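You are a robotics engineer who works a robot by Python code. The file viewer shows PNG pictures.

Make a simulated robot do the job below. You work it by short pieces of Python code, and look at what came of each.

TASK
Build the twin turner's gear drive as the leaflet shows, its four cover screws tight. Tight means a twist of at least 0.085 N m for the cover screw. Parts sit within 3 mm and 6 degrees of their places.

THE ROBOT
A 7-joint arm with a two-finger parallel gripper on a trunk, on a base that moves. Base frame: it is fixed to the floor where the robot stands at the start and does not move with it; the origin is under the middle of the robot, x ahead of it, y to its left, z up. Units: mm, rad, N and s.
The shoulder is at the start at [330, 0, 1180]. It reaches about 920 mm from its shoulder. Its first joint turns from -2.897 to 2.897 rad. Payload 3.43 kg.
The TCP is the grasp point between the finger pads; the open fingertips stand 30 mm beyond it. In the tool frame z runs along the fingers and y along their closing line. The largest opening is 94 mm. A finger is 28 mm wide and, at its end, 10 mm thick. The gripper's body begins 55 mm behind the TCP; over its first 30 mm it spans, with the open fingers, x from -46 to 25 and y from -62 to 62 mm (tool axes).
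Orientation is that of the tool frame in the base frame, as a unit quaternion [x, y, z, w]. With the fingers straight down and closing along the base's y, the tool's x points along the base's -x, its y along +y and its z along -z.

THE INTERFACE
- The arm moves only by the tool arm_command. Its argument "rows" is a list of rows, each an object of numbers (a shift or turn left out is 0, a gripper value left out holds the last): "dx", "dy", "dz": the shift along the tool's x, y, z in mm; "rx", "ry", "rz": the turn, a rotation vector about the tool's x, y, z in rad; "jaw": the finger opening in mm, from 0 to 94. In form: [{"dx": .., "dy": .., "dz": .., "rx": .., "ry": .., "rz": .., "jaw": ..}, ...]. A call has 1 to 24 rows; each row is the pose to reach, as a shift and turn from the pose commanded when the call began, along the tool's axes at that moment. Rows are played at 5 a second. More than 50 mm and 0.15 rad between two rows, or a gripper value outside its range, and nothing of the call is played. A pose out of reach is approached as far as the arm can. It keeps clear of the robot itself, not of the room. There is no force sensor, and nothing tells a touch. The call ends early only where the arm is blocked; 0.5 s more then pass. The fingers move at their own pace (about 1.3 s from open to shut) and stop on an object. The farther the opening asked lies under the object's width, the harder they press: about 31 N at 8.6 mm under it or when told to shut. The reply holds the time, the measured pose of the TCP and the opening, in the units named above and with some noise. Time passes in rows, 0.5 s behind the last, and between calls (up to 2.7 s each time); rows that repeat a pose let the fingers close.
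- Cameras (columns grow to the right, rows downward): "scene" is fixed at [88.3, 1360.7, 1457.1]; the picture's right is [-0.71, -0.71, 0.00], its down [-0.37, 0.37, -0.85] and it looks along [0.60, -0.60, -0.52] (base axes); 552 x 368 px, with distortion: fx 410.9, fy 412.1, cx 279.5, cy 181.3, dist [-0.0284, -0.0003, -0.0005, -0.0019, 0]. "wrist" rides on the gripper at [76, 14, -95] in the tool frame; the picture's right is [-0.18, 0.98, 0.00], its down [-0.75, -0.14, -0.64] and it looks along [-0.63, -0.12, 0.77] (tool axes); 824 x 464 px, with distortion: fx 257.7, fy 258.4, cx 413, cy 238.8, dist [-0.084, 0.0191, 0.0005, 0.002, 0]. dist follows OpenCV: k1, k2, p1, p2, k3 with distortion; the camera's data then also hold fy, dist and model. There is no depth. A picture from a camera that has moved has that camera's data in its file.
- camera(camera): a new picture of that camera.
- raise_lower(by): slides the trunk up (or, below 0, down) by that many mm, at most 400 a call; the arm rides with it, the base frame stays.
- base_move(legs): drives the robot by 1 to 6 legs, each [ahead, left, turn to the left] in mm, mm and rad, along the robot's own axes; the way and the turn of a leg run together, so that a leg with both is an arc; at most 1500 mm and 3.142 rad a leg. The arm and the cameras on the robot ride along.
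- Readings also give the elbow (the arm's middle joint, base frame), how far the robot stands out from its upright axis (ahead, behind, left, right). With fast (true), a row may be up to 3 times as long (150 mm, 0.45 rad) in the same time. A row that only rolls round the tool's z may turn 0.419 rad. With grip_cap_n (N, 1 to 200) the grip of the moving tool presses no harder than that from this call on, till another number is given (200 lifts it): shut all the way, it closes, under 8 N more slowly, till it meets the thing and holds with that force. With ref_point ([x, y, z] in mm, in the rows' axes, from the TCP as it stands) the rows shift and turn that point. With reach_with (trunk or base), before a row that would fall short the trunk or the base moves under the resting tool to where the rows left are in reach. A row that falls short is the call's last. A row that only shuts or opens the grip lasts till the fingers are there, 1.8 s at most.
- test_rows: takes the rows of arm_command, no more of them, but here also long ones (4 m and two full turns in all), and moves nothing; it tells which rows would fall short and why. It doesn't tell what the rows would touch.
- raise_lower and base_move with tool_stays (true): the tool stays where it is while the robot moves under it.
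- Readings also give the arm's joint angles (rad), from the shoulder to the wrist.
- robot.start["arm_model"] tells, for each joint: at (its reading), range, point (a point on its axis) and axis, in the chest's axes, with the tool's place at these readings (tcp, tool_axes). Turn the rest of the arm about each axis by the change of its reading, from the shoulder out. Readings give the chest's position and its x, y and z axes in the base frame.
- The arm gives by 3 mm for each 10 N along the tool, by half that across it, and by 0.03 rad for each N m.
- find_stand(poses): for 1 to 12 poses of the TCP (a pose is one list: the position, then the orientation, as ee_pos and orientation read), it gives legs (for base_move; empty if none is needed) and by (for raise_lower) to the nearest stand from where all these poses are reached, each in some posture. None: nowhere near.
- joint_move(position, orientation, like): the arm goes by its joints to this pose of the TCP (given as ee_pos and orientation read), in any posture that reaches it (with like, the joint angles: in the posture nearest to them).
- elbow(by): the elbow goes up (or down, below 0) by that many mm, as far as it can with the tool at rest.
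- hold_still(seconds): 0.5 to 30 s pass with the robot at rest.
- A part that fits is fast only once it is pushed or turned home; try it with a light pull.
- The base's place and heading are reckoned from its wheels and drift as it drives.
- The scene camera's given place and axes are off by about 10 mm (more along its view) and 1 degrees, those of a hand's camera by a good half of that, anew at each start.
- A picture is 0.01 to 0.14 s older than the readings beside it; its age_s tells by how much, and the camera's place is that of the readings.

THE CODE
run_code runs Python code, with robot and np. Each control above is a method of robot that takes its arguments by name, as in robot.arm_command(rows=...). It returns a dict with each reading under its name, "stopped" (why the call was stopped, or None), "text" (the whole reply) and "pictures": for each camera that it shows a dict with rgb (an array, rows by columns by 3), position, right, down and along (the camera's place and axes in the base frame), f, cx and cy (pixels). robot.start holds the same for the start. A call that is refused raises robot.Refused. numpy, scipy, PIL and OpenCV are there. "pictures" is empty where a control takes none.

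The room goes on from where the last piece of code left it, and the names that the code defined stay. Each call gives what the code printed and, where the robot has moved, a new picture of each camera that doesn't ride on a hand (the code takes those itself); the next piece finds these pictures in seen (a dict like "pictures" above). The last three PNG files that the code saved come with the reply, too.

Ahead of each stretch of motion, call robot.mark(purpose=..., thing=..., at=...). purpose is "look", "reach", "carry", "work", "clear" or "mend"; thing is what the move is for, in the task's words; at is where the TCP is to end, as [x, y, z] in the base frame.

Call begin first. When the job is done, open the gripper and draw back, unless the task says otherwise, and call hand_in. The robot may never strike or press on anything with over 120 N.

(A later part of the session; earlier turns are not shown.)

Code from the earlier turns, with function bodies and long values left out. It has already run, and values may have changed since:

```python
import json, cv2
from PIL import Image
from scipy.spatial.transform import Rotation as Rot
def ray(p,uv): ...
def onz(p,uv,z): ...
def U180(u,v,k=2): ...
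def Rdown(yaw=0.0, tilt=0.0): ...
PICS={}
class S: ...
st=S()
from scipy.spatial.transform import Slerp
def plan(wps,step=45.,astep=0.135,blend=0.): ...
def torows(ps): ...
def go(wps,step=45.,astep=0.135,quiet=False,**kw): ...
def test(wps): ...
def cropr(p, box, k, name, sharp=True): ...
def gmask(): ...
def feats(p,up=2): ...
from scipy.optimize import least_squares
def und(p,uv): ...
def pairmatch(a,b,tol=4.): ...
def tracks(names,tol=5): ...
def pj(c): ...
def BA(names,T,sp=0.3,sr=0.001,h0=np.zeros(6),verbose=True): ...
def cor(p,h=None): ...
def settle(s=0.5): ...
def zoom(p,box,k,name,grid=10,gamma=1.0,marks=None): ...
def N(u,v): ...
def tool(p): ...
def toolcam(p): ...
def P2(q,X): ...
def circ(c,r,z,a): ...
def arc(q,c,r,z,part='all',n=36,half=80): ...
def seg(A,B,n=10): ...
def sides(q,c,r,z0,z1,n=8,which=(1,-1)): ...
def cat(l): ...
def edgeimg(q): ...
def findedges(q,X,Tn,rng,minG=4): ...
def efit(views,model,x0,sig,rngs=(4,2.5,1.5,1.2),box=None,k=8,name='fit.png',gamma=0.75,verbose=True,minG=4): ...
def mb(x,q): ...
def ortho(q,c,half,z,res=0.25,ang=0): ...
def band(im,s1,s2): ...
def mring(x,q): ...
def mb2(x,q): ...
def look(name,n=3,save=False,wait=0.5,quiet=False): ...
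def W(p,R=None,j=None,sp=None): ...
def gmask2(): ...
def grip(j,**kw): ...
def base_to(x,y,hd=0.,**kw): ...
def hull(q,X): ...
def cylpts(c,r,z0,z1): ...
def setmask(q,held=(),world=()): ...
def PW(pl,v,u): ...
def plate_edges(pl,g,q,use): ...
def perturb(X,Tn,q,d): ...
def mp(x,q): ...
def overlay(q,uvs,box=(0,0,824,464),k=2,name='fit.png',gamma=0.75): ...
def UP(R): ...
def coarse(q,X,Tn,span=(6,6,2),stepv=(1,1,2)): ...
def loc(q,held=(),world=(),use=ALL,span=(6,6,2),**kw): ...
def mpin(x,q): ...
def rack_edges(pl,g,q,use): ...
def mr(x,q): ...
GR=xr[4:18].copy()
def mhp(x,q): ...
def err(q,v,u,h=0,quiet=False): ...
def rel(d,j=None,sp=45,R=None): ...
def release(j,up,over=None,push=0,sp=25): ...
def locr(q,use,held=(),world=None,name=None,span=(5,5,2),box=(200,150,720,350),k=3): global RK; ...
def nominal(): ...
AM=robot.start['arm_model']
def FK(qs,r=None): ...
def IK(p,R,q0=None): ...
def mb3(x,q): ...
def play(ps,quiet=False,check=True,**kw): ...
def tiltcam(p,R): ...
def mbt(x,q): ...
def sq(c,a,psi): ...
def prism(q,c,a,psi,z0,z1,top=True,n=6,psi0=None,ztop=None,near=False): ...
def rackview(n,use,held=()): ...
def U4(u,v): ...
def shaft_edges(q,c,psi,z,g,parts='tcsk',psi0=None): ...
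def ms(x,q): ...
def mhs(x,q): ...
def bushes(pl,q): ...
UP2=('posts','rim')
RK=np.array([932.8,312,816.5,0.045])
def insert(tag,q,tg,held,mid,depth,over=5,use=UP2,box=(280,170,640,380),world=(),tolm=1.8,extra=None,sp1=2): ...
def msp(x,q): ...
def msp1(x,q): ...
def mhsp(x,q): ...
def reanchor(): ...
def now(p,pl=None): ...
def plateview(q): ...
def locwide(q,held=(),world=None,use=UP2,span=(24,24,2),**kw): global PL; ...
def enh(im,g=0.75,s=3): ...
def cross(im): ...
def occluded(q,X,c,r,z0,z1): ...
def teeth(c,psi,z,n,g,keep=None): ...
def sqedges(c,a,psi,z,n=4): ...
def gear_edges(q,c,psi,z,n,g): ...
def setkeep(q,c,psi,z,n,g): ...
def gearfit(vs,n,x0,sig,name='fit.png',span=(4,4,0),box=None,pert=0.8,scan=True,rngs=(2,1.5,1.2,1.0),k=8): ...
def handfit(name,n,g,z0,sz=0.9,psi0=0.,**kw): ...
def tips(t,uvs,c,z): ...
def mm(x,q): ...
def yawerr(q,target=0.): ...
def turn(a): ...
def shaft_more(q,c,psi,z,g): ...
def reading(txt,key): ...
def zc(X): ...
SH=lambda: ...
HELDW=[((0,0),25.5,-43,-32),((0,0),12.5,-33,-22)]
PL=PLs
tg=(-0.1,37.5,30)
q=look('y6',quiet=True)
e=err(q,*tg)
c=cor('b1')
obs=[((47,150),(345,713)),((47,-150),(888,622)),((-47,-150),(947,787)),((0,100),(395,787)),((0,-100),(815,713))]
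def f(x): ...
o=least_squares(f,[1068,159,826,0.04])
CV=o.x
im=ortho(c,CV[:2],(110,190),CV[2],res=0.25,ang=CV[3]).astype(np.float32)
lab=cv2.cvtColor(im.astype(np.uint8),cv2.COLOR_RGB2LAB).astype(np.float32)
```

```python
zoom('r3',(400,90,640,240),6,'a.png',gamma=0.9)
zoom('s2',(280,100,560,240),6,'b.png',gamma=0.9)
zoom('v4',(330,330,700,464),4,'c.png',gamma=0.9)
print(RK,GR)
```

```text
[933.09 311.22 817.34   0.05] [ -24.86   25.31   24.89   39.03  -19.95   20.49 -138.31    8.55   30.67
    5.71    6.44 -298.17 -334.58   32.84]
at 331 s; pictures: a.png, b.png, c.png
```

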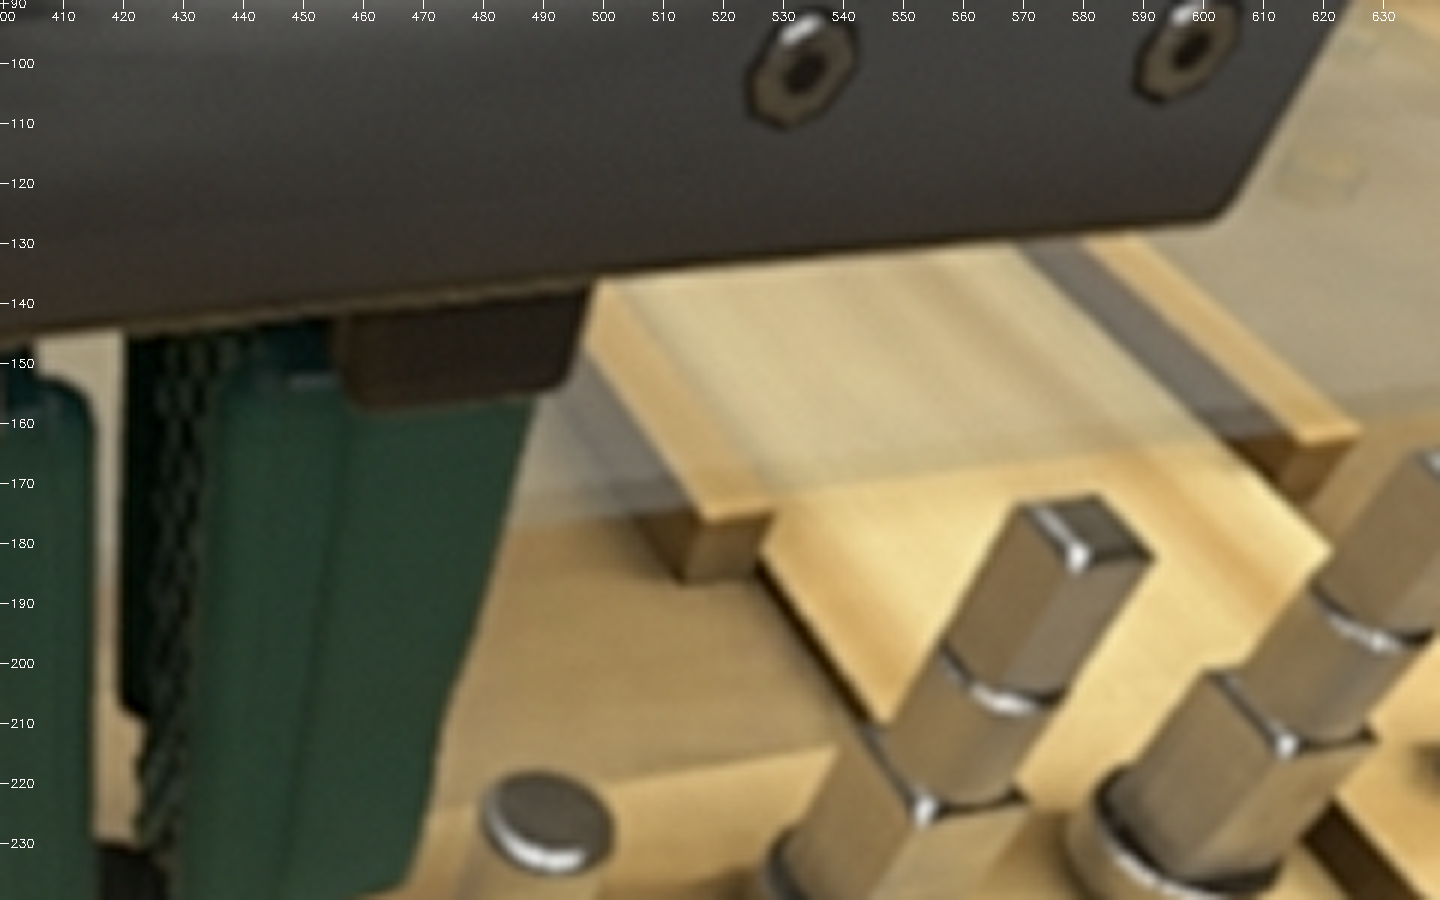

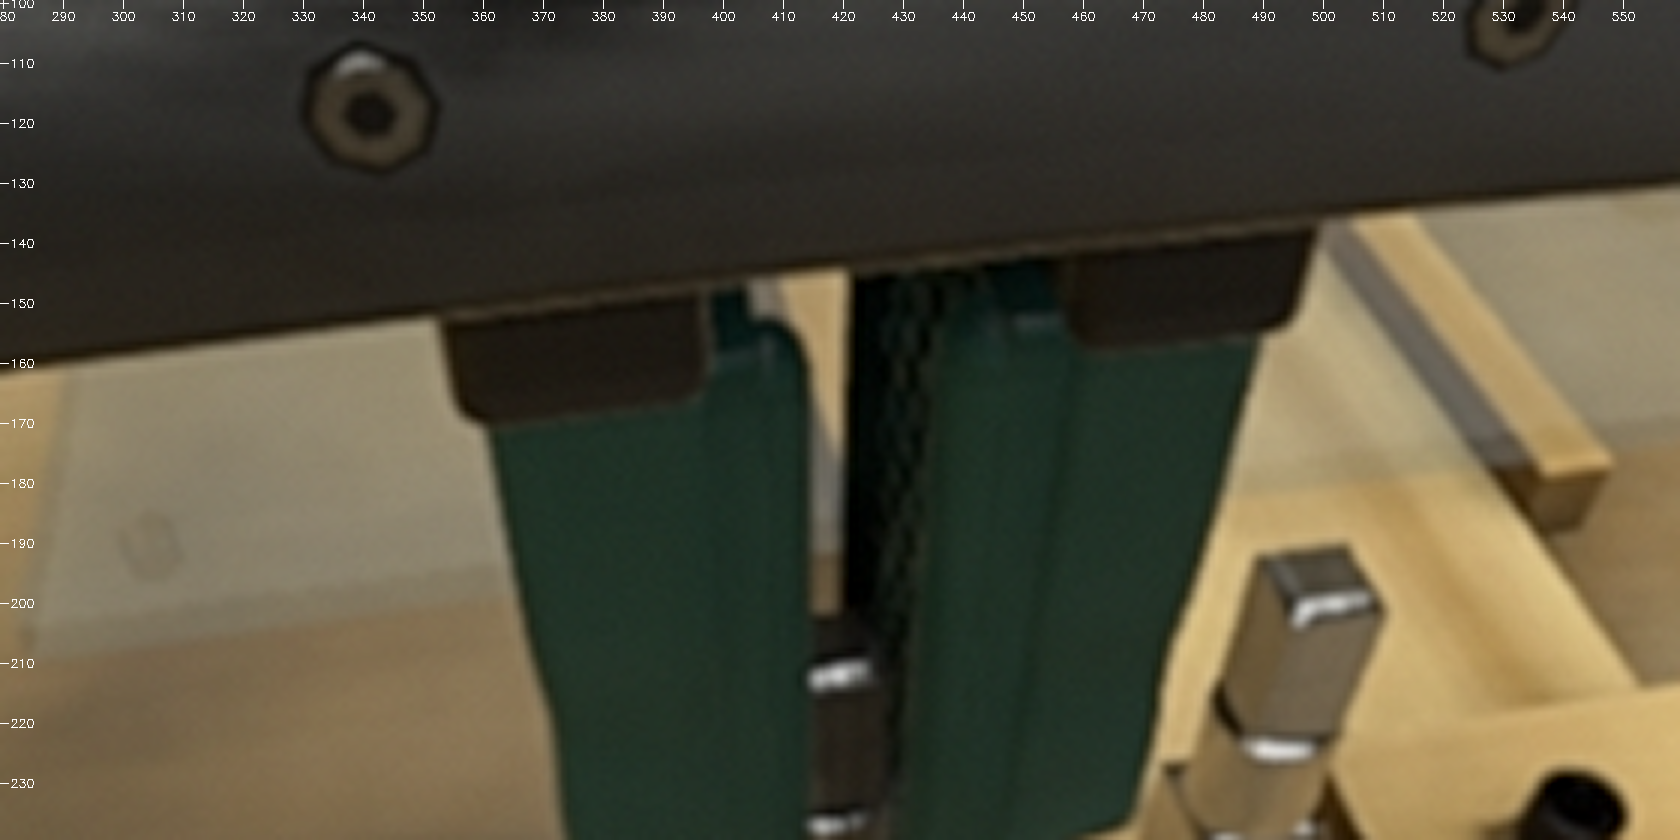

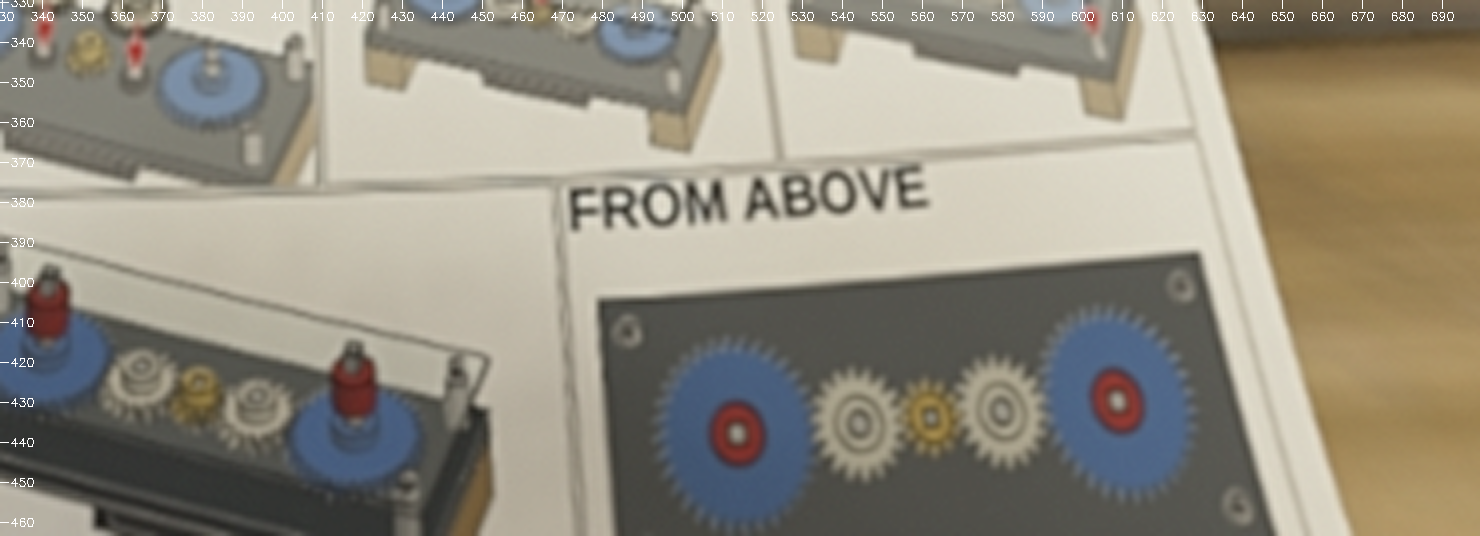

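```python
def vert(q,uvb,uvt,z0):
    B=onz(q,N(*uvb),z0); o,v=ray(q,N(*uvt)); f=lambda h:np.linalg.norm(P2(q,(B+[0,0,h[0]])[None])[0]-N(*uvt)); r=least_squares(lambda h:P2(q,(B+[0,0,h[0]])[None])[0]-N(*uvt),[10.]); return B.round(1),r.x.round(2),r.fun.round(2)
a=cor('r3'); b=cor('s2')
print(vert(a,(513,186.3),(516.3,175.6),800.5)); print(vert(b,(532.3,189),(536.3,178.2),800.5),vert(b,(542.8,187),(547.5,176.8),800.5))
print('edge',vert(b,(350,201),(349.5,194.6),814.5),vert(a,(490,177),(491.3,171.3),814.5))
print('rack far edge',onz(a,N(510,217.7),816.5),onz(a,N(535,214.3),816.5))
print('cover near',onz(a,N(490,177),814.5),onz(a,N(560,167.8),814.5),onz(b,N(286,209.3),814.5))
print('board',vert(a,(525,185),(526.5,180.5),800.5))
zoom('r2',(400,90,660,260),6,'a.png',gamma=0.9)
```

```text
(array([1010.5,  213.9,  800.5]), array([11.46]), array([-0.7 , -0.27]))
(array([1011.8,  115.3,  800.5]), array([12.15]), array([-0.87, -0.41])) (array([1013.1,  104.1,  800.5]), array([11.79]), array([-0.35, -0.18]))
edge (array([1004.5,  274.9,  814.5]), array([6.51]), array([ 1.02, -0.25])) (array([1009.4,  238.6,  814.5]), array([5.66]), array([-0.3 , -0.09]))
rack far edge [964.26 240.89 816.5 ] [964.56 221.98 816.5 ]
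cover near [1009.36  238.59  814.5 ] [1012.72  173.88  814.5 ] [1002.77  323.56  814.5 ]
board (array([1010.6,  202.6,  800.5]), array([4.91]), array([-0.35, -0.15]))
at 331 s; pictures: a.png
```

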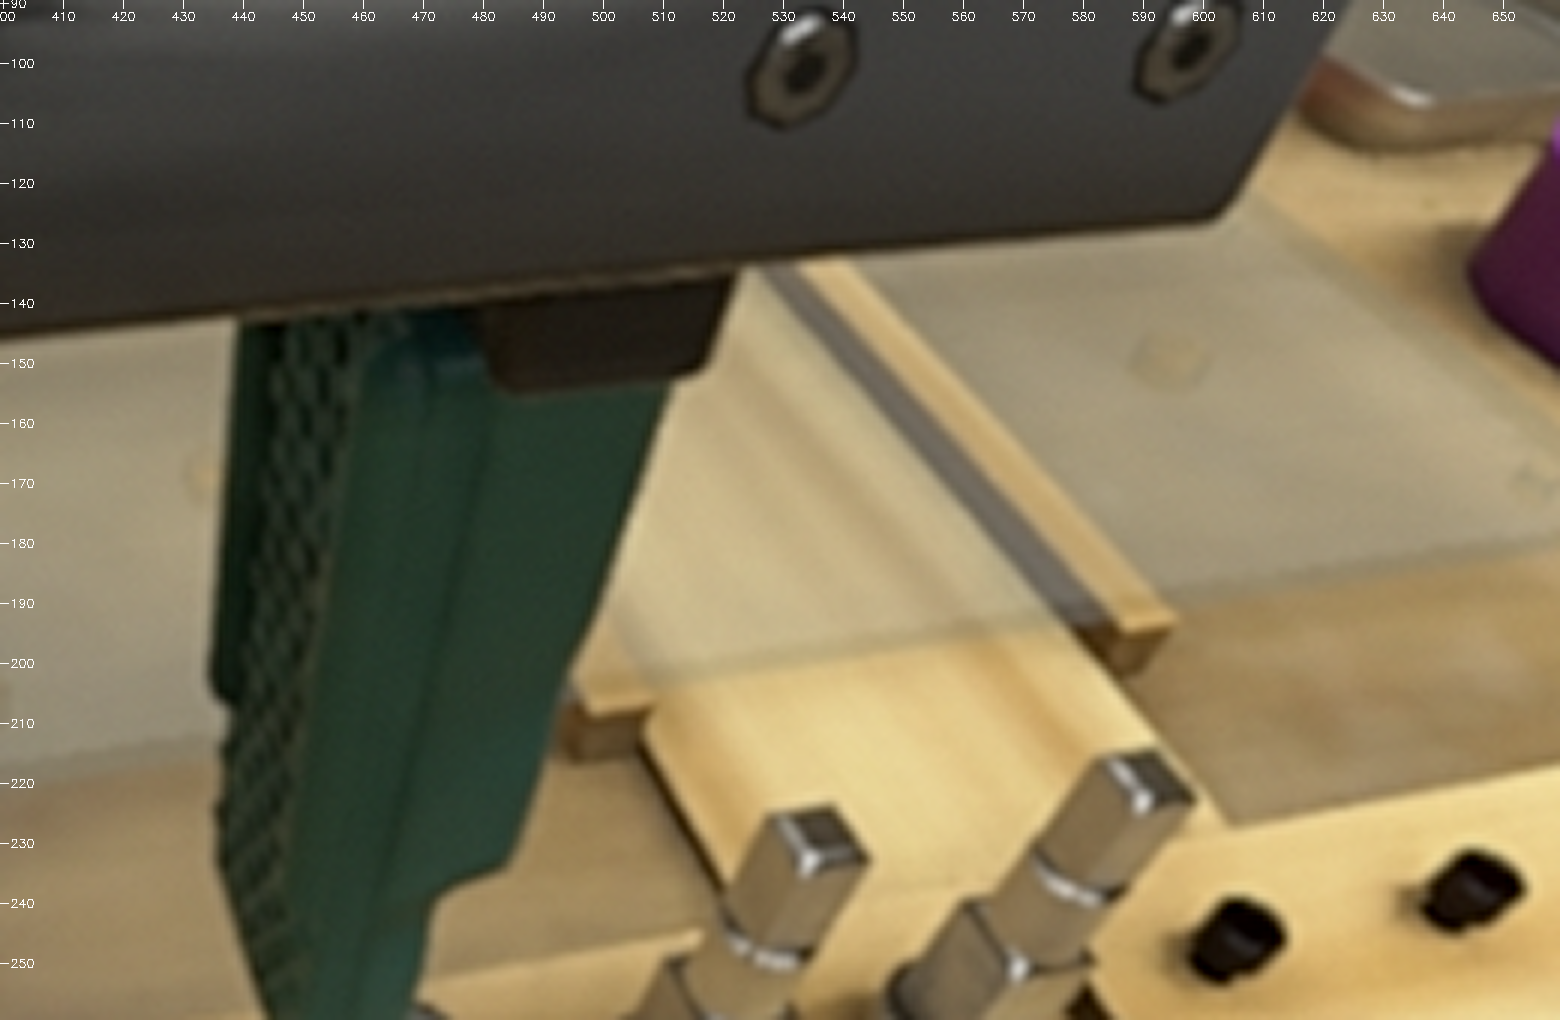

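```python
def Rside(th,yaw=0.):
    "fingers point along +x (turned by yaw), th below level; closing line in the upright plane, camera on the left"
    return Rot.from_euler('z',yaw)*Rot.from_euler('y',-(np.pi/2-th))*Rdown(-np.pi/2)
print(Rside(np.radians(28)).as_matrix().round(2))
RNG=np.array(AM['range'])
def IK2(p,R,q0,r):
    def f(q):
        o=FK(q,r); lim=np.maximum(0,q-(RNG[:,1]-.15))+np.maximum(0,(RNG[:,0]+.15)-q)
        return np.r_[o[2]-p,300*(o[3]*R.inv()).as_rotvec(),3*(q-q0),60*lim]
    s=least_squares(f,q0); return s.x,np.linalg.norm(s.fun[:6])
def sim(keys,sh,q0,n=6,verbose=True):
    r=dict(st.r); r['chest position']=list(sh); q=np.array(q0); p0,R0=FK(q,r)[2:]
    for p,R in keys:
        sl=Slerp([0,1],Rot.concatenate([R0,R])); me=0; q1=q.copy(); tr=0
        for k in range(1,n+1):
            qn,e=IK2(p0+(np.array(p)-p0)*k/n,sl(k/n),q,r); tr+=np.abs(qn-q); q=qn; me=max(me,e)
        p0,R0=np.array(p,float),R; o=FK(q,r)
        if verbose: print(np.round(p),'q',q.round(2),'err %.1f'%me,'elbow',o[0][3].round(),'J6',o[0][5].round(),o[1][5].round(2))
    return q
yc=PL[3]
E=now([1011,232,812.5]); print(E,now([1075,160,815]))
def tcp_edge(E,th,d,off,yaw): 
    R=Rside(th,yaw); return np.array(E)+R.apply([0,off,d-30]),R
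keys=[((880,-300,985),Rdown(0)),((900,60,1000),Rside(1.2,yc)),(E+[-60,0,90],Rside(.6,yc)),tcp_edge(E,.49,6,22,yc),tcp_edge(E+[0,0,58],.49,6,3,yc),tcp_edge(E+[70,0,121],1.31,6,3,yc),
      tcp_edge(E+[70,-35,121],1.31,28,3,yc),tcp_edge(E+[-100,-35,170],.6,28,3,yc),tcp_edge(E+[-230,-200,170],0,28,3,yc),tcp_edge(np.r_[PW(PL,-62.5,37),960],0,28,3,yc),tcp_edge(np.r_[PW(PL,-62.5,37),893],0,28,3,yc)]
for sh in ((480,0,1267),(480,-100,1267)):
    print(sh); sim(keys[1:],sh,st.r['joint angles'])
```

```text
[[-0.    0.47  0.88]
 [ 1.    0.    0.  ]
 [-0.    0.88 -0.47]]
[1008.13  269.12  812.5 ] [1075.11  199.89  815.  ]
(480, 0, 1267)
[ 900   60 1000] q [-1.12  1.73  1.85  2.11 -1.2  -1.09  0.38] err 0.0 elbow [ 670.  317. 1315.] J6 [ 826.   54. 1191.] [-0.83 -0.45 -0.34]
[948. 269. 902.] q [-1.57  1.39  1.99  1.86 -0.37 -0.48  0.46] err 0.0 elbow [ 510.  362. 1185.] J6 [ 780.  254. 1018.] [-0.46 -0.49 -0.74]
[997. 268. 843.] q [-1.5   1.15  1.92  1.62 -0.14 -0.37  0.47] err 0.0 elbow [ 534.  330. 1103.] J6 [817. 253. 940.] [-0.38 -0.49 -0.79]
[988. 267. 884.] q [-1.54  1.23  1.92  1.74 -0.21 -0.43  0.47] err 0.0 elbow [ 523.  345. 1132.] J6 [808. 252. 981.] [-0.38 -0.49 -0.79]
[1075.  269.  957.] q [-0.98  1.61  2.02  1.05 -1.81 -0.95  1.47] err 0.1 elbow [ 712.  292. 1264.] J6 [1022.  264. 1156.] [-0.01 -1.   -0.03]
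[1081.  234.  936.] q [-0.93  1.59  2.04  1.07 -1.77 -0.91  1.38] err 0.0 elbow [ 725.  280. 1257.] J6 [1028.  230. 1134.] [-0.09 -0.99 -0.05]
[908. 234. 986.] q [-1.71  1.44  1.85  2.14 -0.55 -0.66  0.6 ] err 0.1 elbow [ 460.  367. 1208.] J6 [ 740.  220. 1102.] [-0.42 -0.6  -0.68]
[776.  69. 986.] q [-2.8   0.86  2.58  2.52  0.1  -0.18  1.06] err 6.0 elbow [ 239.  104. 1002.] J6 [574.  58. 987.] [ 0.06 -0.87 -0.49]
[ 782. -415.  963.] q [-1.01 -0.27  2.21  1.85  1.65 -1.23  0.46] err 5.2 elbow [ 442. -120.  916.] J6 [ 578. -433.  963.] [ 0.04 -0.44 -0.9 ]
[ 782. -415.  896.] q [-1.02 -0.26  2.21  1.67  1.69 -1.24  0.26] err 0.0 elbow [ 447. -115.  914.] J6 [ 578. -433.  896.] [ 0.02 -0.26 -0.97]
(480, -100, 1267)
[ 900   60 1000] q [-1.34  1.74  1.87  2.01 -1.3  -0.97  0.72] err 0.0 elbow [ 593.  252. 1317.] J6 [ 826.   54. 1191.] [-0.64 -0.72 -0.27]
[948. 269. 902.] q [-1.57  1.47  2.08  1.51 -0.91 -0.11  0.96] err 0.0 elbow [ 511.  267. 1212.] J6 [ 780.  254. 1018.] [-0.25 -0.84 -0.47]
[997. 268. 843.] q [-1.45  1.26  2.02  1.24 -0.81  0.03  1.  ] err 0.0 elbow [ 551.  242. 1138.] J6 [817. 253. 940.] [-0.18 -0.86 -0.48]
[988. 267. 884.] q [-1.52  1.32  1.99  1.37 -0.83 -0.05  1.01] err 0.0 elbow [ 529.  254. 1160.] J6 [808. 252. 981.] [-0.18 -0.86 -0.47]
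[1075.  269.  957.] q [-0.96  1.69  2.15  1.18  1.27  0.84 -1.77] err 4.7 elbow [ 714.  189. 1290.] J6 [1022.  264. 1156.] [0.11 0.99 0.05]
[1081.  234.  936.] q [-0.93  1.68  2.19  1.25  1.32  0.78 -1.89] err 0.0 elbow [ 723.  182. 1287.] J6 [1028.  230. 1134.] [0.22 0.97 0.08]
[908. 234. 986.] q [-1.88  1.26  1.99  2.1   2.71  0.56 -2.39] err 0.1 elbow [ 402.  241. 1139.] J6 [ 740.  220. 1102.] [0.35 0.72 0.6 ]
[776.  69. 986.] q [-2.92  0.8   2.7   2.45  2.74  0.13 -1.49] err 11.6 elbow [247. -34. 984.] J6 [573.  65. 986.] [-0.06  1.   -0.08]
[ 782. -415.  963.] q [-0.75  0.15  2.12  2.15  1.4  -1.53  0.49] err 37.0 elbow [528. -99. 897.] J6 [ 578. -433.  963.] [ 0.04 -0.47 -0.88]
[ 782. -415.  896.] q [-0.74  0.18  2.16  1.97  1.41 -1.55  0.29] err 0.0 elbow [535. -91. 899.] J6 [ 578. -433.  896.] [ 0.02 -0.29 -0.96]
at 331 s; pictures: none, as the robot has not moved
```

```python
c0=np.array(st.r['chest position']); print(c0)
q1=sim([((850,-410,985),Rdown(yc))],c0,st.r['joint angles'])
for sh,sh2 in (((560,220,1267),(400,-330,1267)),((520,300,1267),(380,-380,1267)),((600,320,1267),(420,-280,1267))):
    print(sh); q2=sim(keys[2:7]+[tcp_edge(E+[-40,-35,150],.7,28,3,yc),tcp_edge(E+[-75,-35,160],0,28,3,yc)],sh,q1); r=dict(st.r); r['chest position']=list(sh2); print('after drive',FK(q2,r)[2].round())
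    sim(keys[-2:],sh2,q2)
```

```text
[ 612.  -370.9 1261.3]
[ 850 -410  985] q [-0.99  1.48  1.78  2.44 -1.35 -1.51 -1.55] err 0.4 elbow [ 842.  -81. 1219.] J6 [ 850. -410. 1190.] [-0.99 -0.11  0.  ]
(560, 220, 1267)
[948. 269. 902.] q [-0.84  1.63  2.42  2.4   0.03 -1.42 -0.61] err 0.4 elbow [ 824.  483. 1262.] J6 [ 780.  254. 1018.] [-0.51  0.53 -0.68]
[997. 268. 843.] q [-0.88  1.42  2.42  2.15  0.23 -1.36 -0.53] err 0.0 elbow [ 808.  486. 1185.] J6 [817. 253. 940.] [-0.45  0.47 -0.76]
[988. 267. 884.] q [-0.9   1.51  2.37  2.27  0.17 -1.39 -0.51] err 0.0 elbow [ 806.  495. 1216.] J6 [808. 252. 981.] [-0.45  0.45 -0.77]
[1075.  269.  957.] q [-0.77  1.87  2.21  1.67 -1.6  -0.77  0.61] err 0.1 elbow [ 838.  452. 1355.] J6 [1022.  264. 1156.] [-0.74 -0.64 -0.21]
[1081.  234.  936.] q [-0.67  1.83  2.22  1.64 -1.56 -0.77  0.52] err 0.0 elbow [ 861.  428. 1339.] J6 [1028.  230. 1134.] [-0.79 -0.57 -0.22]
[969. 234. 966.] q [-0.89  1.71  2.11  2.42 -0.34 -1.34 -0.4 ] err 0.1 elbow [ 816.  489. 1298.] J6 [ 812.  221. 1098.] [-0.62  0.34 -0.7 ]
[931. 234. 976.] q [-1.25  1.19  2.45  2.53  0.93 -1.59 -0.11] err 1.6 elbow [ 686.  531. 1104.] J6 [728. 216. 974.] [-0.01  0.11 -0.99]
after drive [ 772. -316.  975.]
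[ 782. -415.  963.] q [-0.87  1.06  2.33  2.43  0.88 -1.86 -0.02] err 1.3 elbow [ 620. -108. 1064.] J6 [ 578. -433.  963.] [-0.    0.02 -1.  ]
[ 782. -415.  896.] q [-0.88  0.97  2.42  2.25  0.96 -1.79 -0.14] err 0.1 elbow [ 602. -120. 1035.] J6 [ 578. -433.  896.] [-0.01  0.14 -0.99]
(520, 300, 1267)
[948. 269. 902.] q [-0.45  1.69  2.42  2.26 -0.21 -1.48 -0.81] err 0.0 elbow [ 863.  444. 1283.] J6 [ 780.  254. 1018.] [-0.45  0.69 -0.57]
[997. 268. 843.] q [-0.49  1.48  2.42  2.01  0.   -1.45 -0.72] err 0.0 elbow [ 853.  455. 1207.] J6 [817. 253. 940.] [-0.41  0.63 -0.66]
[988. 267. 884.] q [-0.51  1.57  2.37  2.13 -0.06 -1.49 -0.71] err 0.0 elbow [ 854.  463. 1239.] J6 [808. 252. 981.] [-0.41  0.62 -0.67]
[1075.  269.  957.] q [-0.58  1.8   2.15  1.52 -1.62 -0.86  0.56] err 0.1 elbow [ 842.  477. 1332.] J6 [1022.  264. 1156.] [-0.77 -0.6  -0.22]
[1081.  234.  936.] q [-0.49  1.75  2.17  1.46 -1.59 -0.87  0.51] err 0.0 elbow [ 859.  449. 1314.] J6 [1028.  230. 1134.] [-0.8  -0.56 -0.23]
[969. 234. 966.] q [-0.55  1.76  2.12  2.25 -0.49 -1.37 -0.55] err 0.0 elbow [ 848.  470. 1318.] J6 [ 812.  221. 1098.] [-0.59  0.47 -0.65]
[931. 234. 976.] q [-0.82  1.19  2.28  2.41  0.74 -1.86 -0.13] err 0.1 elbow [ 767.  529. 1108.] J6 [727. 216. 976.] [-0.01  0.13 -0.99]
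after drive [ 791. -446.  976.]
[ 782. -415.  963.] q [-0.87  1.25  2.38  2.42  0.77 -1.86 -0.22] err 0.0 elbow [ 619. -133. 1123.] J6 [ 578. -433.  963.] [-0.02  0.22 -0.98]
[ 782. -415.  896.] q [-1.16  0.96  2.43  2.25  1.   -1.52 -0.12] err 0.2 elbow [ 515. -124. 1032.] J6 [ 578. -433.  896.] [-0.01  0.12 -0.99]
(600, 320, 1267)
[948. 269. 902.] q [-0.41  1.56  2.42  2.42 -0.17 -1.77 -0.84] err 0.3 elbow [ 949.  447. 1235.] J6 [ 780.  254. 1018.] [-0.44  0.71 -0.55]
[997. 268. 843.] q [-0.54  1.36  2.42  2.19  0.1  -1.69 -0.65] err 0.0 elbow [ 917.  485. 1163.] J6 [817. 253. 940.] [-0.43  0.57 -0.7 ]
[988. 267. 884.] q [-0.55  1.43  2.36  2.31  0.04 -1.74 -0.62] err 0.0 elbow [ 921.  493. 1189.] J6 [808. 252. 981.] [-0.43  0.55 -0.72]
[1075.  269.  957.] q [-0.68  1.74  2.01  1.82 -1.36 -1.02  0.28] err 0.0 elbow [ 905.  528. 1316.] J6 [1022.  264. 1156.] [-0.9  -0.35 -0.25]
[1081.  234.  936.] q [-0.58  1.69  2.02  1.76 -1.33 -1.03  0.22] err 0.0 elbow [ 926.  499. 1296.] J6 [1028.  230. 1134.] [-0.92 -0.3  -0.25]
[969. 234. 966.] q [-0.4   1.75  2.19  2.44 -0.5  -1.62 -0.77] err 0.3 elbow [ 951.  438. 1310.] J6 [ 813.  220. 1098.] [-0.52  0.65 -0.55]
[931. 234. 976.] q [ 0.48  1.59  2.84  2.25 -0.74 -2.25 -1.74] err 7.9 elbow [ 927.  143. 1239.] J6 [729. 209. 979.] [-0.1   0.98  0.17]
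after drive [ 753. -370.  976.]
[ 782. -415.  963.] q [ 0.41  1.62  2.71  2.14 -0.6  -2.21 -1.48] err 7.3 elbow [ 757. -439. 1249.] J6 [ 581. -437.  967.] [-0.09  0.99 -0.09]
[ 782. -415.  896.] q [ 0.36  1.43  2.71  1.97 -0.44 -2.22 -1.39] err 6.2 elbow [ 756. -418. 1183.] J6 [ 581. -437.  898.] [-0.09  0.98 -0.18]
at 331 s; pictures: none, as the robot has not moved
```

```python
robot.mark(purpose='clear',thing='white idler gear',at=[float(v) for v in st.p+[0,0,72]])
go(release(28.5,22,3.5,sp=14)+[rel([8,0,66],36)],quiet=True)
GEARS=[(100,43.5),(-100,43.5),(-37.5,25.5),(37.5,25.5)]
q=look('y7',save=True,wait=0,quiet=True)
TH=np.radians(30)
robot.mark(purpose='reach',thing='clear cover',at=[float(v) for v in tcp_edge(E,TH,6,23,yc)[0]])
base_to(130,130,0.0)
nominal()
p1,R1=tcp_edge(E+[-28,0,42],TH,6,23,yc)
wps=[W((800,190,985),Rot.from_rotvec((R1*st.R.inv()).as_rotvec()*0.45)*st.R,46),W(p1+[-30,-8,35],R1,46),W(p1,R1,46,25)]
print(p1); sim([(w[0],w[1]) for w in wps],st.r['chest position'],st.r['joint angles']); test(wps)
```

```text
t 336.2 tcp [704.6  94.  975.4] err [ 2.28  0.08 -2.52] rerr(mrad) [-0.18  2.2   0.8 ] jaw 35.5 stop None
  q [-1.04, 1.311, 1.726, 2.421, -1.286, -1.665, -1.457] elbow [670.1, 420.7, 1161.6] base [129.6, 129.9, 0.01] trunk [-456.0, 154.0]
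[970.88 268.32 886.42]
[800. 190. 985.] q [-1.07  1.68  1.89  2.42 -0.92 -1.47 -0.88] err 0.1 elbow [ 669.  440. 1293.] J6 [ 715.  138. 1164.] [-0.89 -0.06 -0.44]
[941. 260. 921.] q [-1.03  1.7   2.31  2.18  0.06 -1.06 -0.52] err 0.0 elbow [ 674.  437. 1287.] J6 [ 764.  245. 1024.] [-0.48  0.46 -0.75]
[971. 268. 886.] q [-0.99  1.63  2.33  2.02  0.1  -0.99 -0.53] err 0.0 elbow [ 688.  428. 1258.] J6 [794. 253. 989.] [-0.47  0.47 -0.75]
every row is in reach
at 336 s; pictures: scene, y7.png
```

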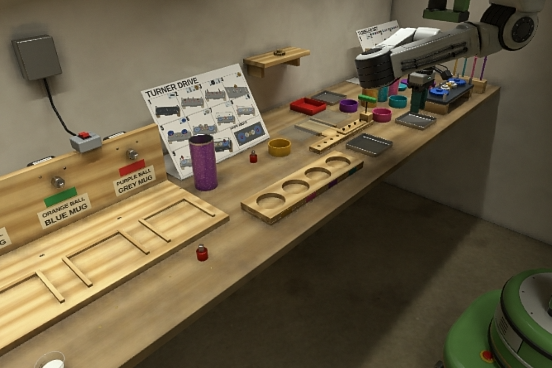

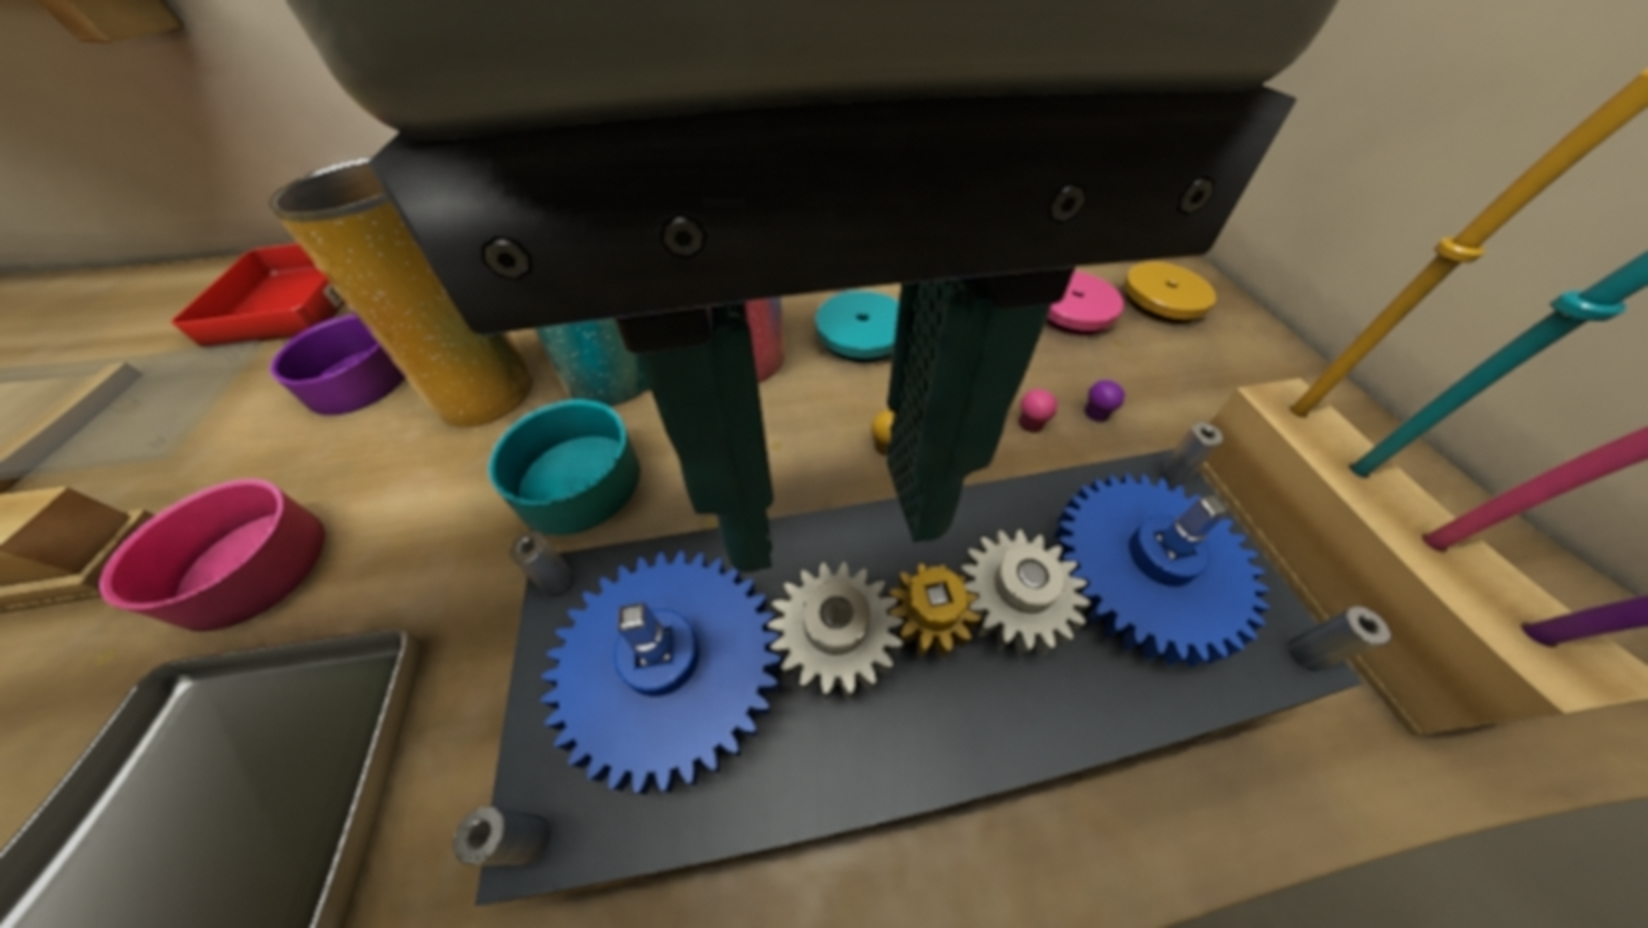

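```python
go(wps)
def upr(p,name,k=2,box=None,g=0.9):
    "picture turned so that tool +y is up (camera on the left)"
    if isinstance(p,str): p=PICS[p]
    a=np.rot90(p['rgb']); Image.fromarray(a).resize((464*k,824*k),Image.BICUBIC).save(name)
q=look('d1',save=False); upr('d1','a.png')
```

```text
t 340.2 tcp [973.  269.3 882.6] err [ 2.12  0.98 -3.82] rerr(mrad) [0.56 5.94 5.19] jaw 46.1 stop None
  q [-1.232, 1.386, 2.07, 1.993, -0.003, -0.881, -0.049] elbow [611.1, 463.8, 1173.9] base [129.7, 129.7, 0.01] trunk [-456.0, 154.0]
d1 tool [973.39 266.95 883.39] off [ 2.51 -1.37 -3.03] [-2.15  6.53  4.53] yaw/tilt [  836.05  -765.12 -1332.89] jaw 46.1
at 341 s; pictures: scene, a.png
```

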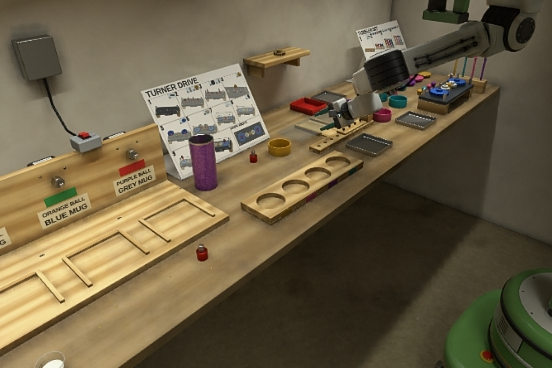

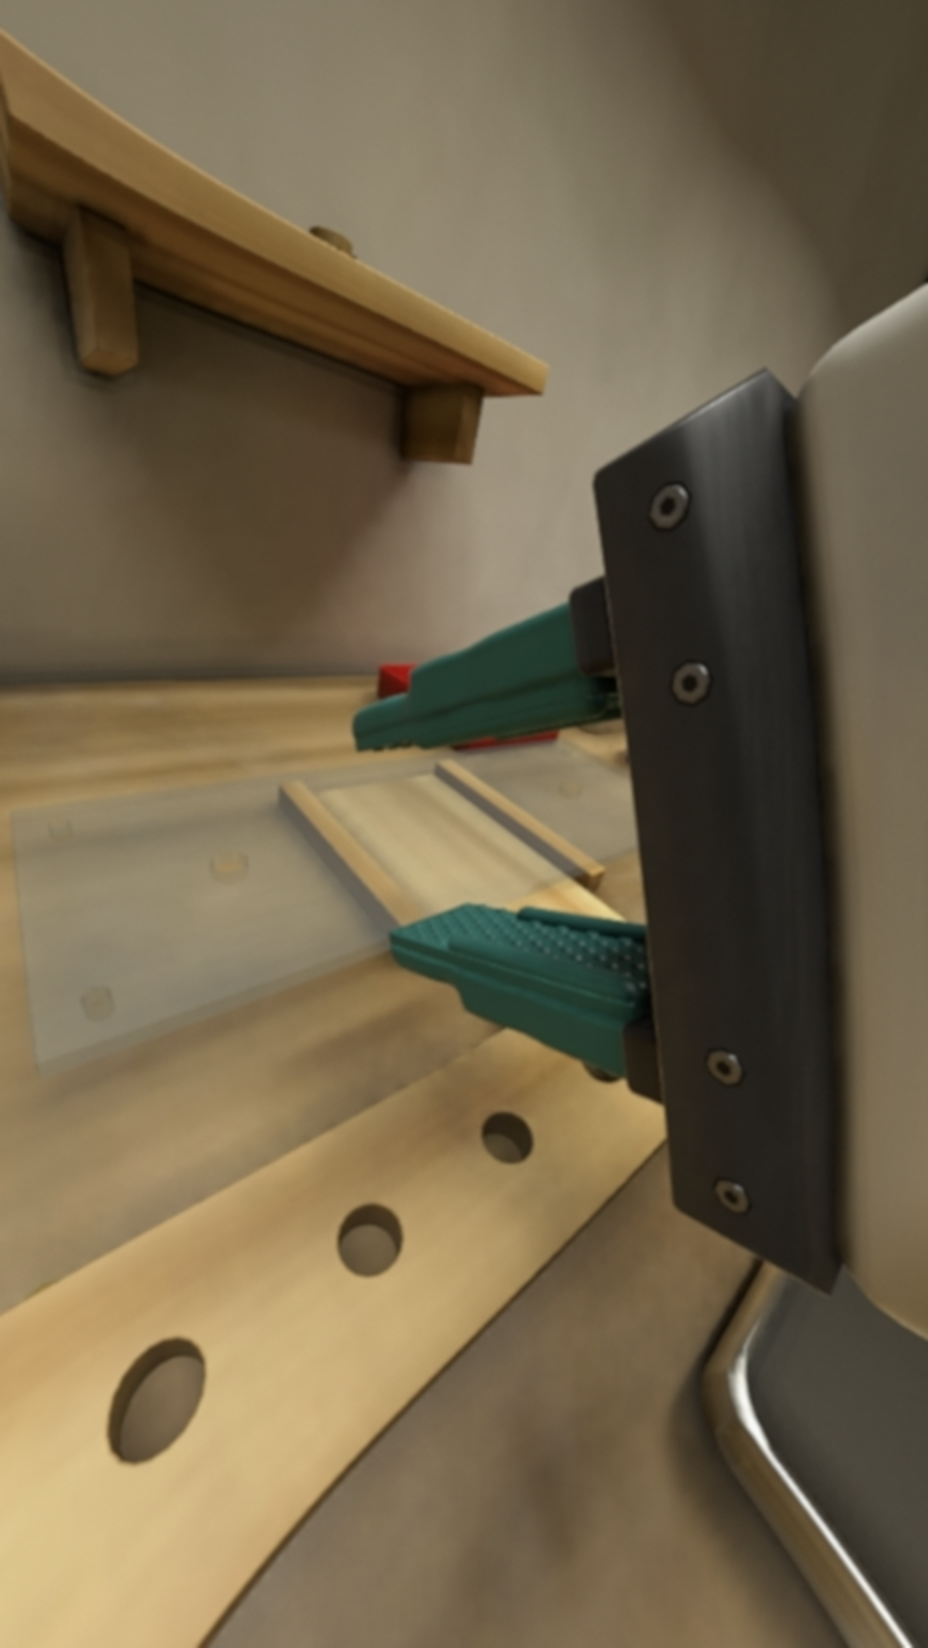

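```python
def zs(p,box,k,name,marks=None,gamma=0.9,con=1.,grid=10):
    "box (c0,r0,c1,r1) in the picture turned with tool +y up"
    if isinstance(p,str): p=PICS[p]
    a=np.rot90(p['rgb']); x0,y0,x1,y1=box
    im=cv2.resize(a[y0:y1,x0:x1].astype(np.float32),None,fx=k,fy=k,interpolation=cv2.INTER_CUBIC)
    im=im+0.8*(im-cv2.GaussianBlur(im,(0,0),k*1.0))
    if con!=1: im=im+(con-1)*(im-cv2.GaussianBlur(im,(0,0),k*8.0))
    im=(255*(np.clip(im,0,255)/255)**gamma).astype(np.uint8).copy()
    for x in range(-(-x0//grid)*grid,x1,grid):
        X=int((x-x0+.5)*k); cv2.line(im,(X,0),(X,8),(255,255,255),1); cv2.putText(im,str(x),(X-12,20),0,0.4,(255,255,255),1)
    for y in range(-(-y0//grid)*grid,y1,grid):
        Y=int((y-y0+.5)*k); cv2.line(im,(0,Y),(8,Y),(255,255,255),1); cv2.putText(im,str(y),(10,Y+4),0,0.4,(255,255,255),1)
    for uv,col in (marks or []):
        for u,v in np.atleast_2d(uv): cv2.circle(im,(int(round((v-x0+.5)*k*8-4)),int(round((823-u-y0+.5)*k*8-4))),8,col,-1,cv2.LINE_AA,3)
    if name: Image.fromarray(im).save(name)
def S(c,r): return np.array([823-r,c],float)
q=look('d1',n=10,wait=0,quiet=True); setmask(q)
RK=np.r_[now([933.5,309.7,816.5]),PL[3]]
def rackm(x,q):
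    P=lambda v,u,h=0:[*PW(x,v,u),x[2]+h]
    return cat([arc(q,PW(x,0,-39.03*k),6.44,x[2],'all',n=24) for k in range(3)]+[seg(P(25.3,10),P(25.3,-100),20),seg(P(-24.86,-5),P(-24.86,-85),16)])
print([onz(q,S(c/2,r/2),816.5).round(1) for c,r in((157,1400),(370,1240),(507,1138))],RK)
RK[:2]=onz(q,S(157/2,1400/2),816.5)[:2]
RK=efit([q],rackm,RK,[4,4,3,.03],rngs=(5,3,2,1.2),name=None)
def fing(q,j=None):
    j=(q['jaw'] if j is None else j)/2; t=toolcam(q); o=[]
    for s in(1,-1):
        pr=[(j,-30),(j+10.3,-30),(j+10.3,-2),(j+14.7,-2),(j+15,55),(j,55),(j,-30)]
        for (a,b),(c,d) in zip(pr[:-1],pr[1:]): o.append(np.linspace([-14,s*a,b],[-14,s*c,d],8))
    return P2(t,np.vstack(o))
zs(q,(0,340,340,600),5,'a.png',marks=[(P2(q,rackm(RK,q)[0]),(255,0,255)),(fing(q),(255,255,0))],con=2)
```

```text
[array([928.1, 348.4, 816.5]), array([931.8, 309.1, 816.5]), array([935.2, 270.1, 816.5])] [927.42 343.48 816.5    0.09]
fit [928.4  348.12 817.16   0.09] sd [0.04 0.04 0.11 0.  ] med px 0.35 n 94 / 108
at 341 s; pictures: a.png
```

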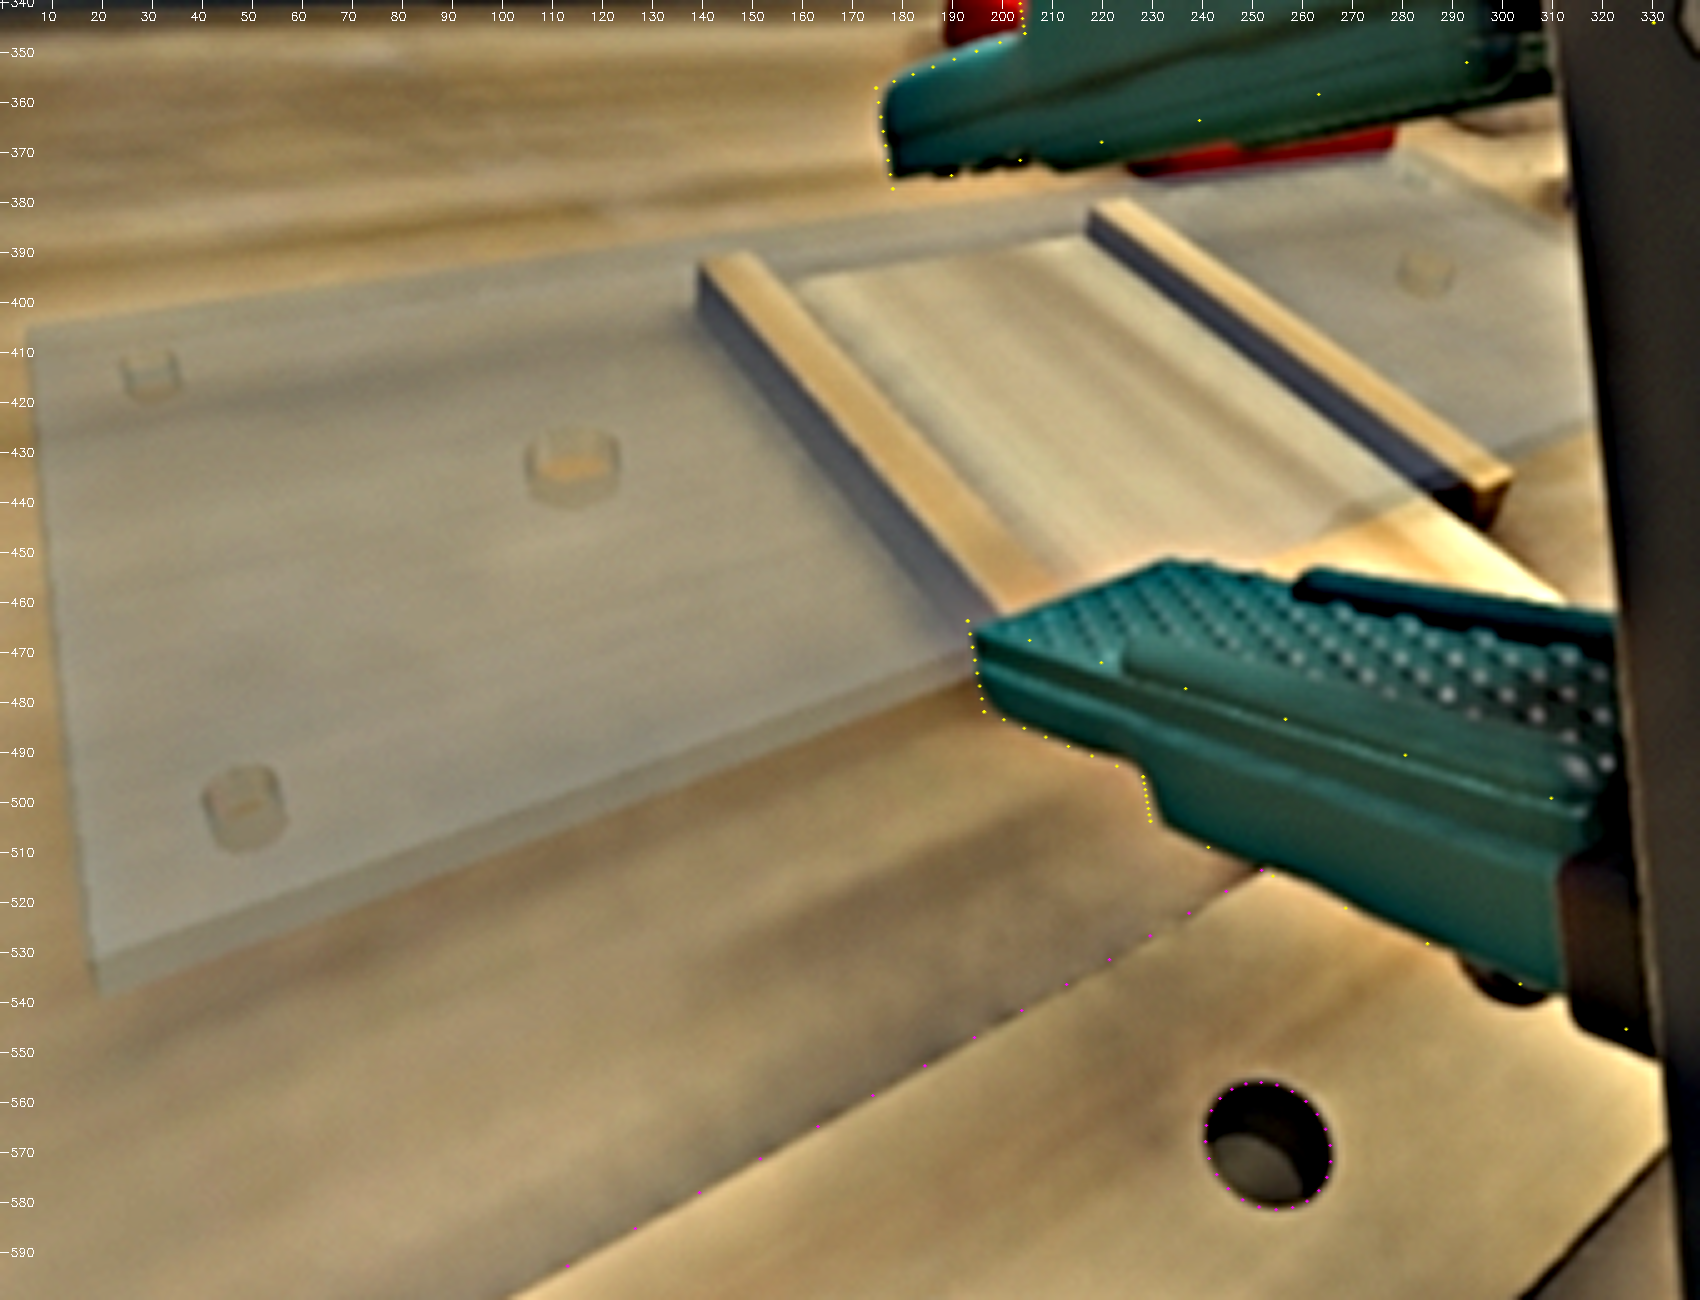

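```python
def coverm(x,q,far=True,right=True):
    T,L,Wd,r1,r2=x[4:9]; P=lambda v,u,h=0:[*PW(x,v,u),x[2]+h]
    o=[seg(P(-Wd,L-3),P(-Wd,72),20),seg(P(-Wd,L-3,T),P(-Wd,72,T),20),seg(P(-Wd+3,L,T),P(Wd-3,L,T),16),seg(P(Wd,L-3,T),P(Wd,-10,T),20)]
    if right: o+=[seg(P(-Wd,-12),P(-Wd,-38),5),seg(P(-Wd,-65),P(-Wd,-90),4)]
    for v,u,r in((0,100,r1),(47,150,r2),(-47,150,r2))+(((0,-100,r1),) if right else ()):
        c=PW(x,v,u); o+=[arc(q,c,r,x[2]+T,'far',n=16,half=80),arc(q,c,r,x[2],'near',n=16,half=80),sides(q,c,r,x[2]+1,x[2]+T-1,n=2)]
    return cat(o)
obs=[((47,150),(29.5,414)),((-47,150),(48.5,501)),((0,100),(114,433)),((0,-100),(284.5,394.5))]
o=least_squares(lambda x:np.concatenate([P2(q,np.array([[*PW(x,*vu),x[2]+3]]))[0]-S(*uv) for vu,uv in obs]),[1075,200,812.5,0.086]); print(o.x,o.fun.round(2))
CVx=efit([q],coverm,[*o.x,6,165,62.5,6.75,4],[2,2,2,.02,1,1,1,.5,.5],rngs=(2.5,1.5,1.2),name=None,minG=1.0)
print(CVx[3])
zs(q,(0,360,340,560),5,'a.png',marks=[(P2(q,coverm(CVx,q)[0]),(255,0,255))],con=2)
z0=CVx[2]
def inC(P,x): d=Rot.from_euler('z',-x[3]).apply(np.array(P)-x[:3]); return d.round(1)
for nm,uv in (('L rail far-left top',(139.3,392)),('L rail far-right',(149.5,390)),('L rail left edge',(196,456.5)),('R rail near-left',(294,436)),('R rail near right',(301.5,433.5)),('R far',(217.3,381.5))): print(nm,inC(onz(q,S(*uv),z0),CVx))
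print('rack far edge',inC([*PW(RK,25.3,-80),RK[2]],CVx))
B=least_squares(lambda h:P2(q,(onz(q,S(301.5,433.5),z0)-[0,0,h[0]])[None])[0]-S(298.5,445),[12.]); print('rail h',B.x,B.fun)
B=least_squares(lambda h:P2(q,(onz(q,S(139.3,392),z0)-[0,0,h[0]])[None])[0]-S(139.2,402.5),[12.]); print('rail h',B.x,B.fun)
```

```text
[1076.83  205.62  813.3     0.09] [ 0.11 -0.   -0.17 -0.04  0.25  0.15 -0.21 -0.16]
fit [1076.79  205.52  812.99    0.09    5.96  164.28   62.34    6.73    3.63] sd [0.34 0.09 0.33 0.   0.18 0.14 0.18 0.16 0.08] med px 0.08 n 126 / 165
0.08693496789812134
L rail far-left top [61.8 56.4  0. ]
L rail far-right [63.  45.1  0. ]
L rail left edge [-46.8  55.1   0. ]
R rail near-left [-62.8 -44.6   0. ]
R rail near right [-63.4 -55.9   0. ]
R far [ 60.7 -41.1   0. ]
rack far edge [-109.9   75.     4.2]
rail h [13.83] [ 0.56 -1.38]
rail h [12.36] [ 0.   -0.05]
at 341 s; pictures: a.png
```

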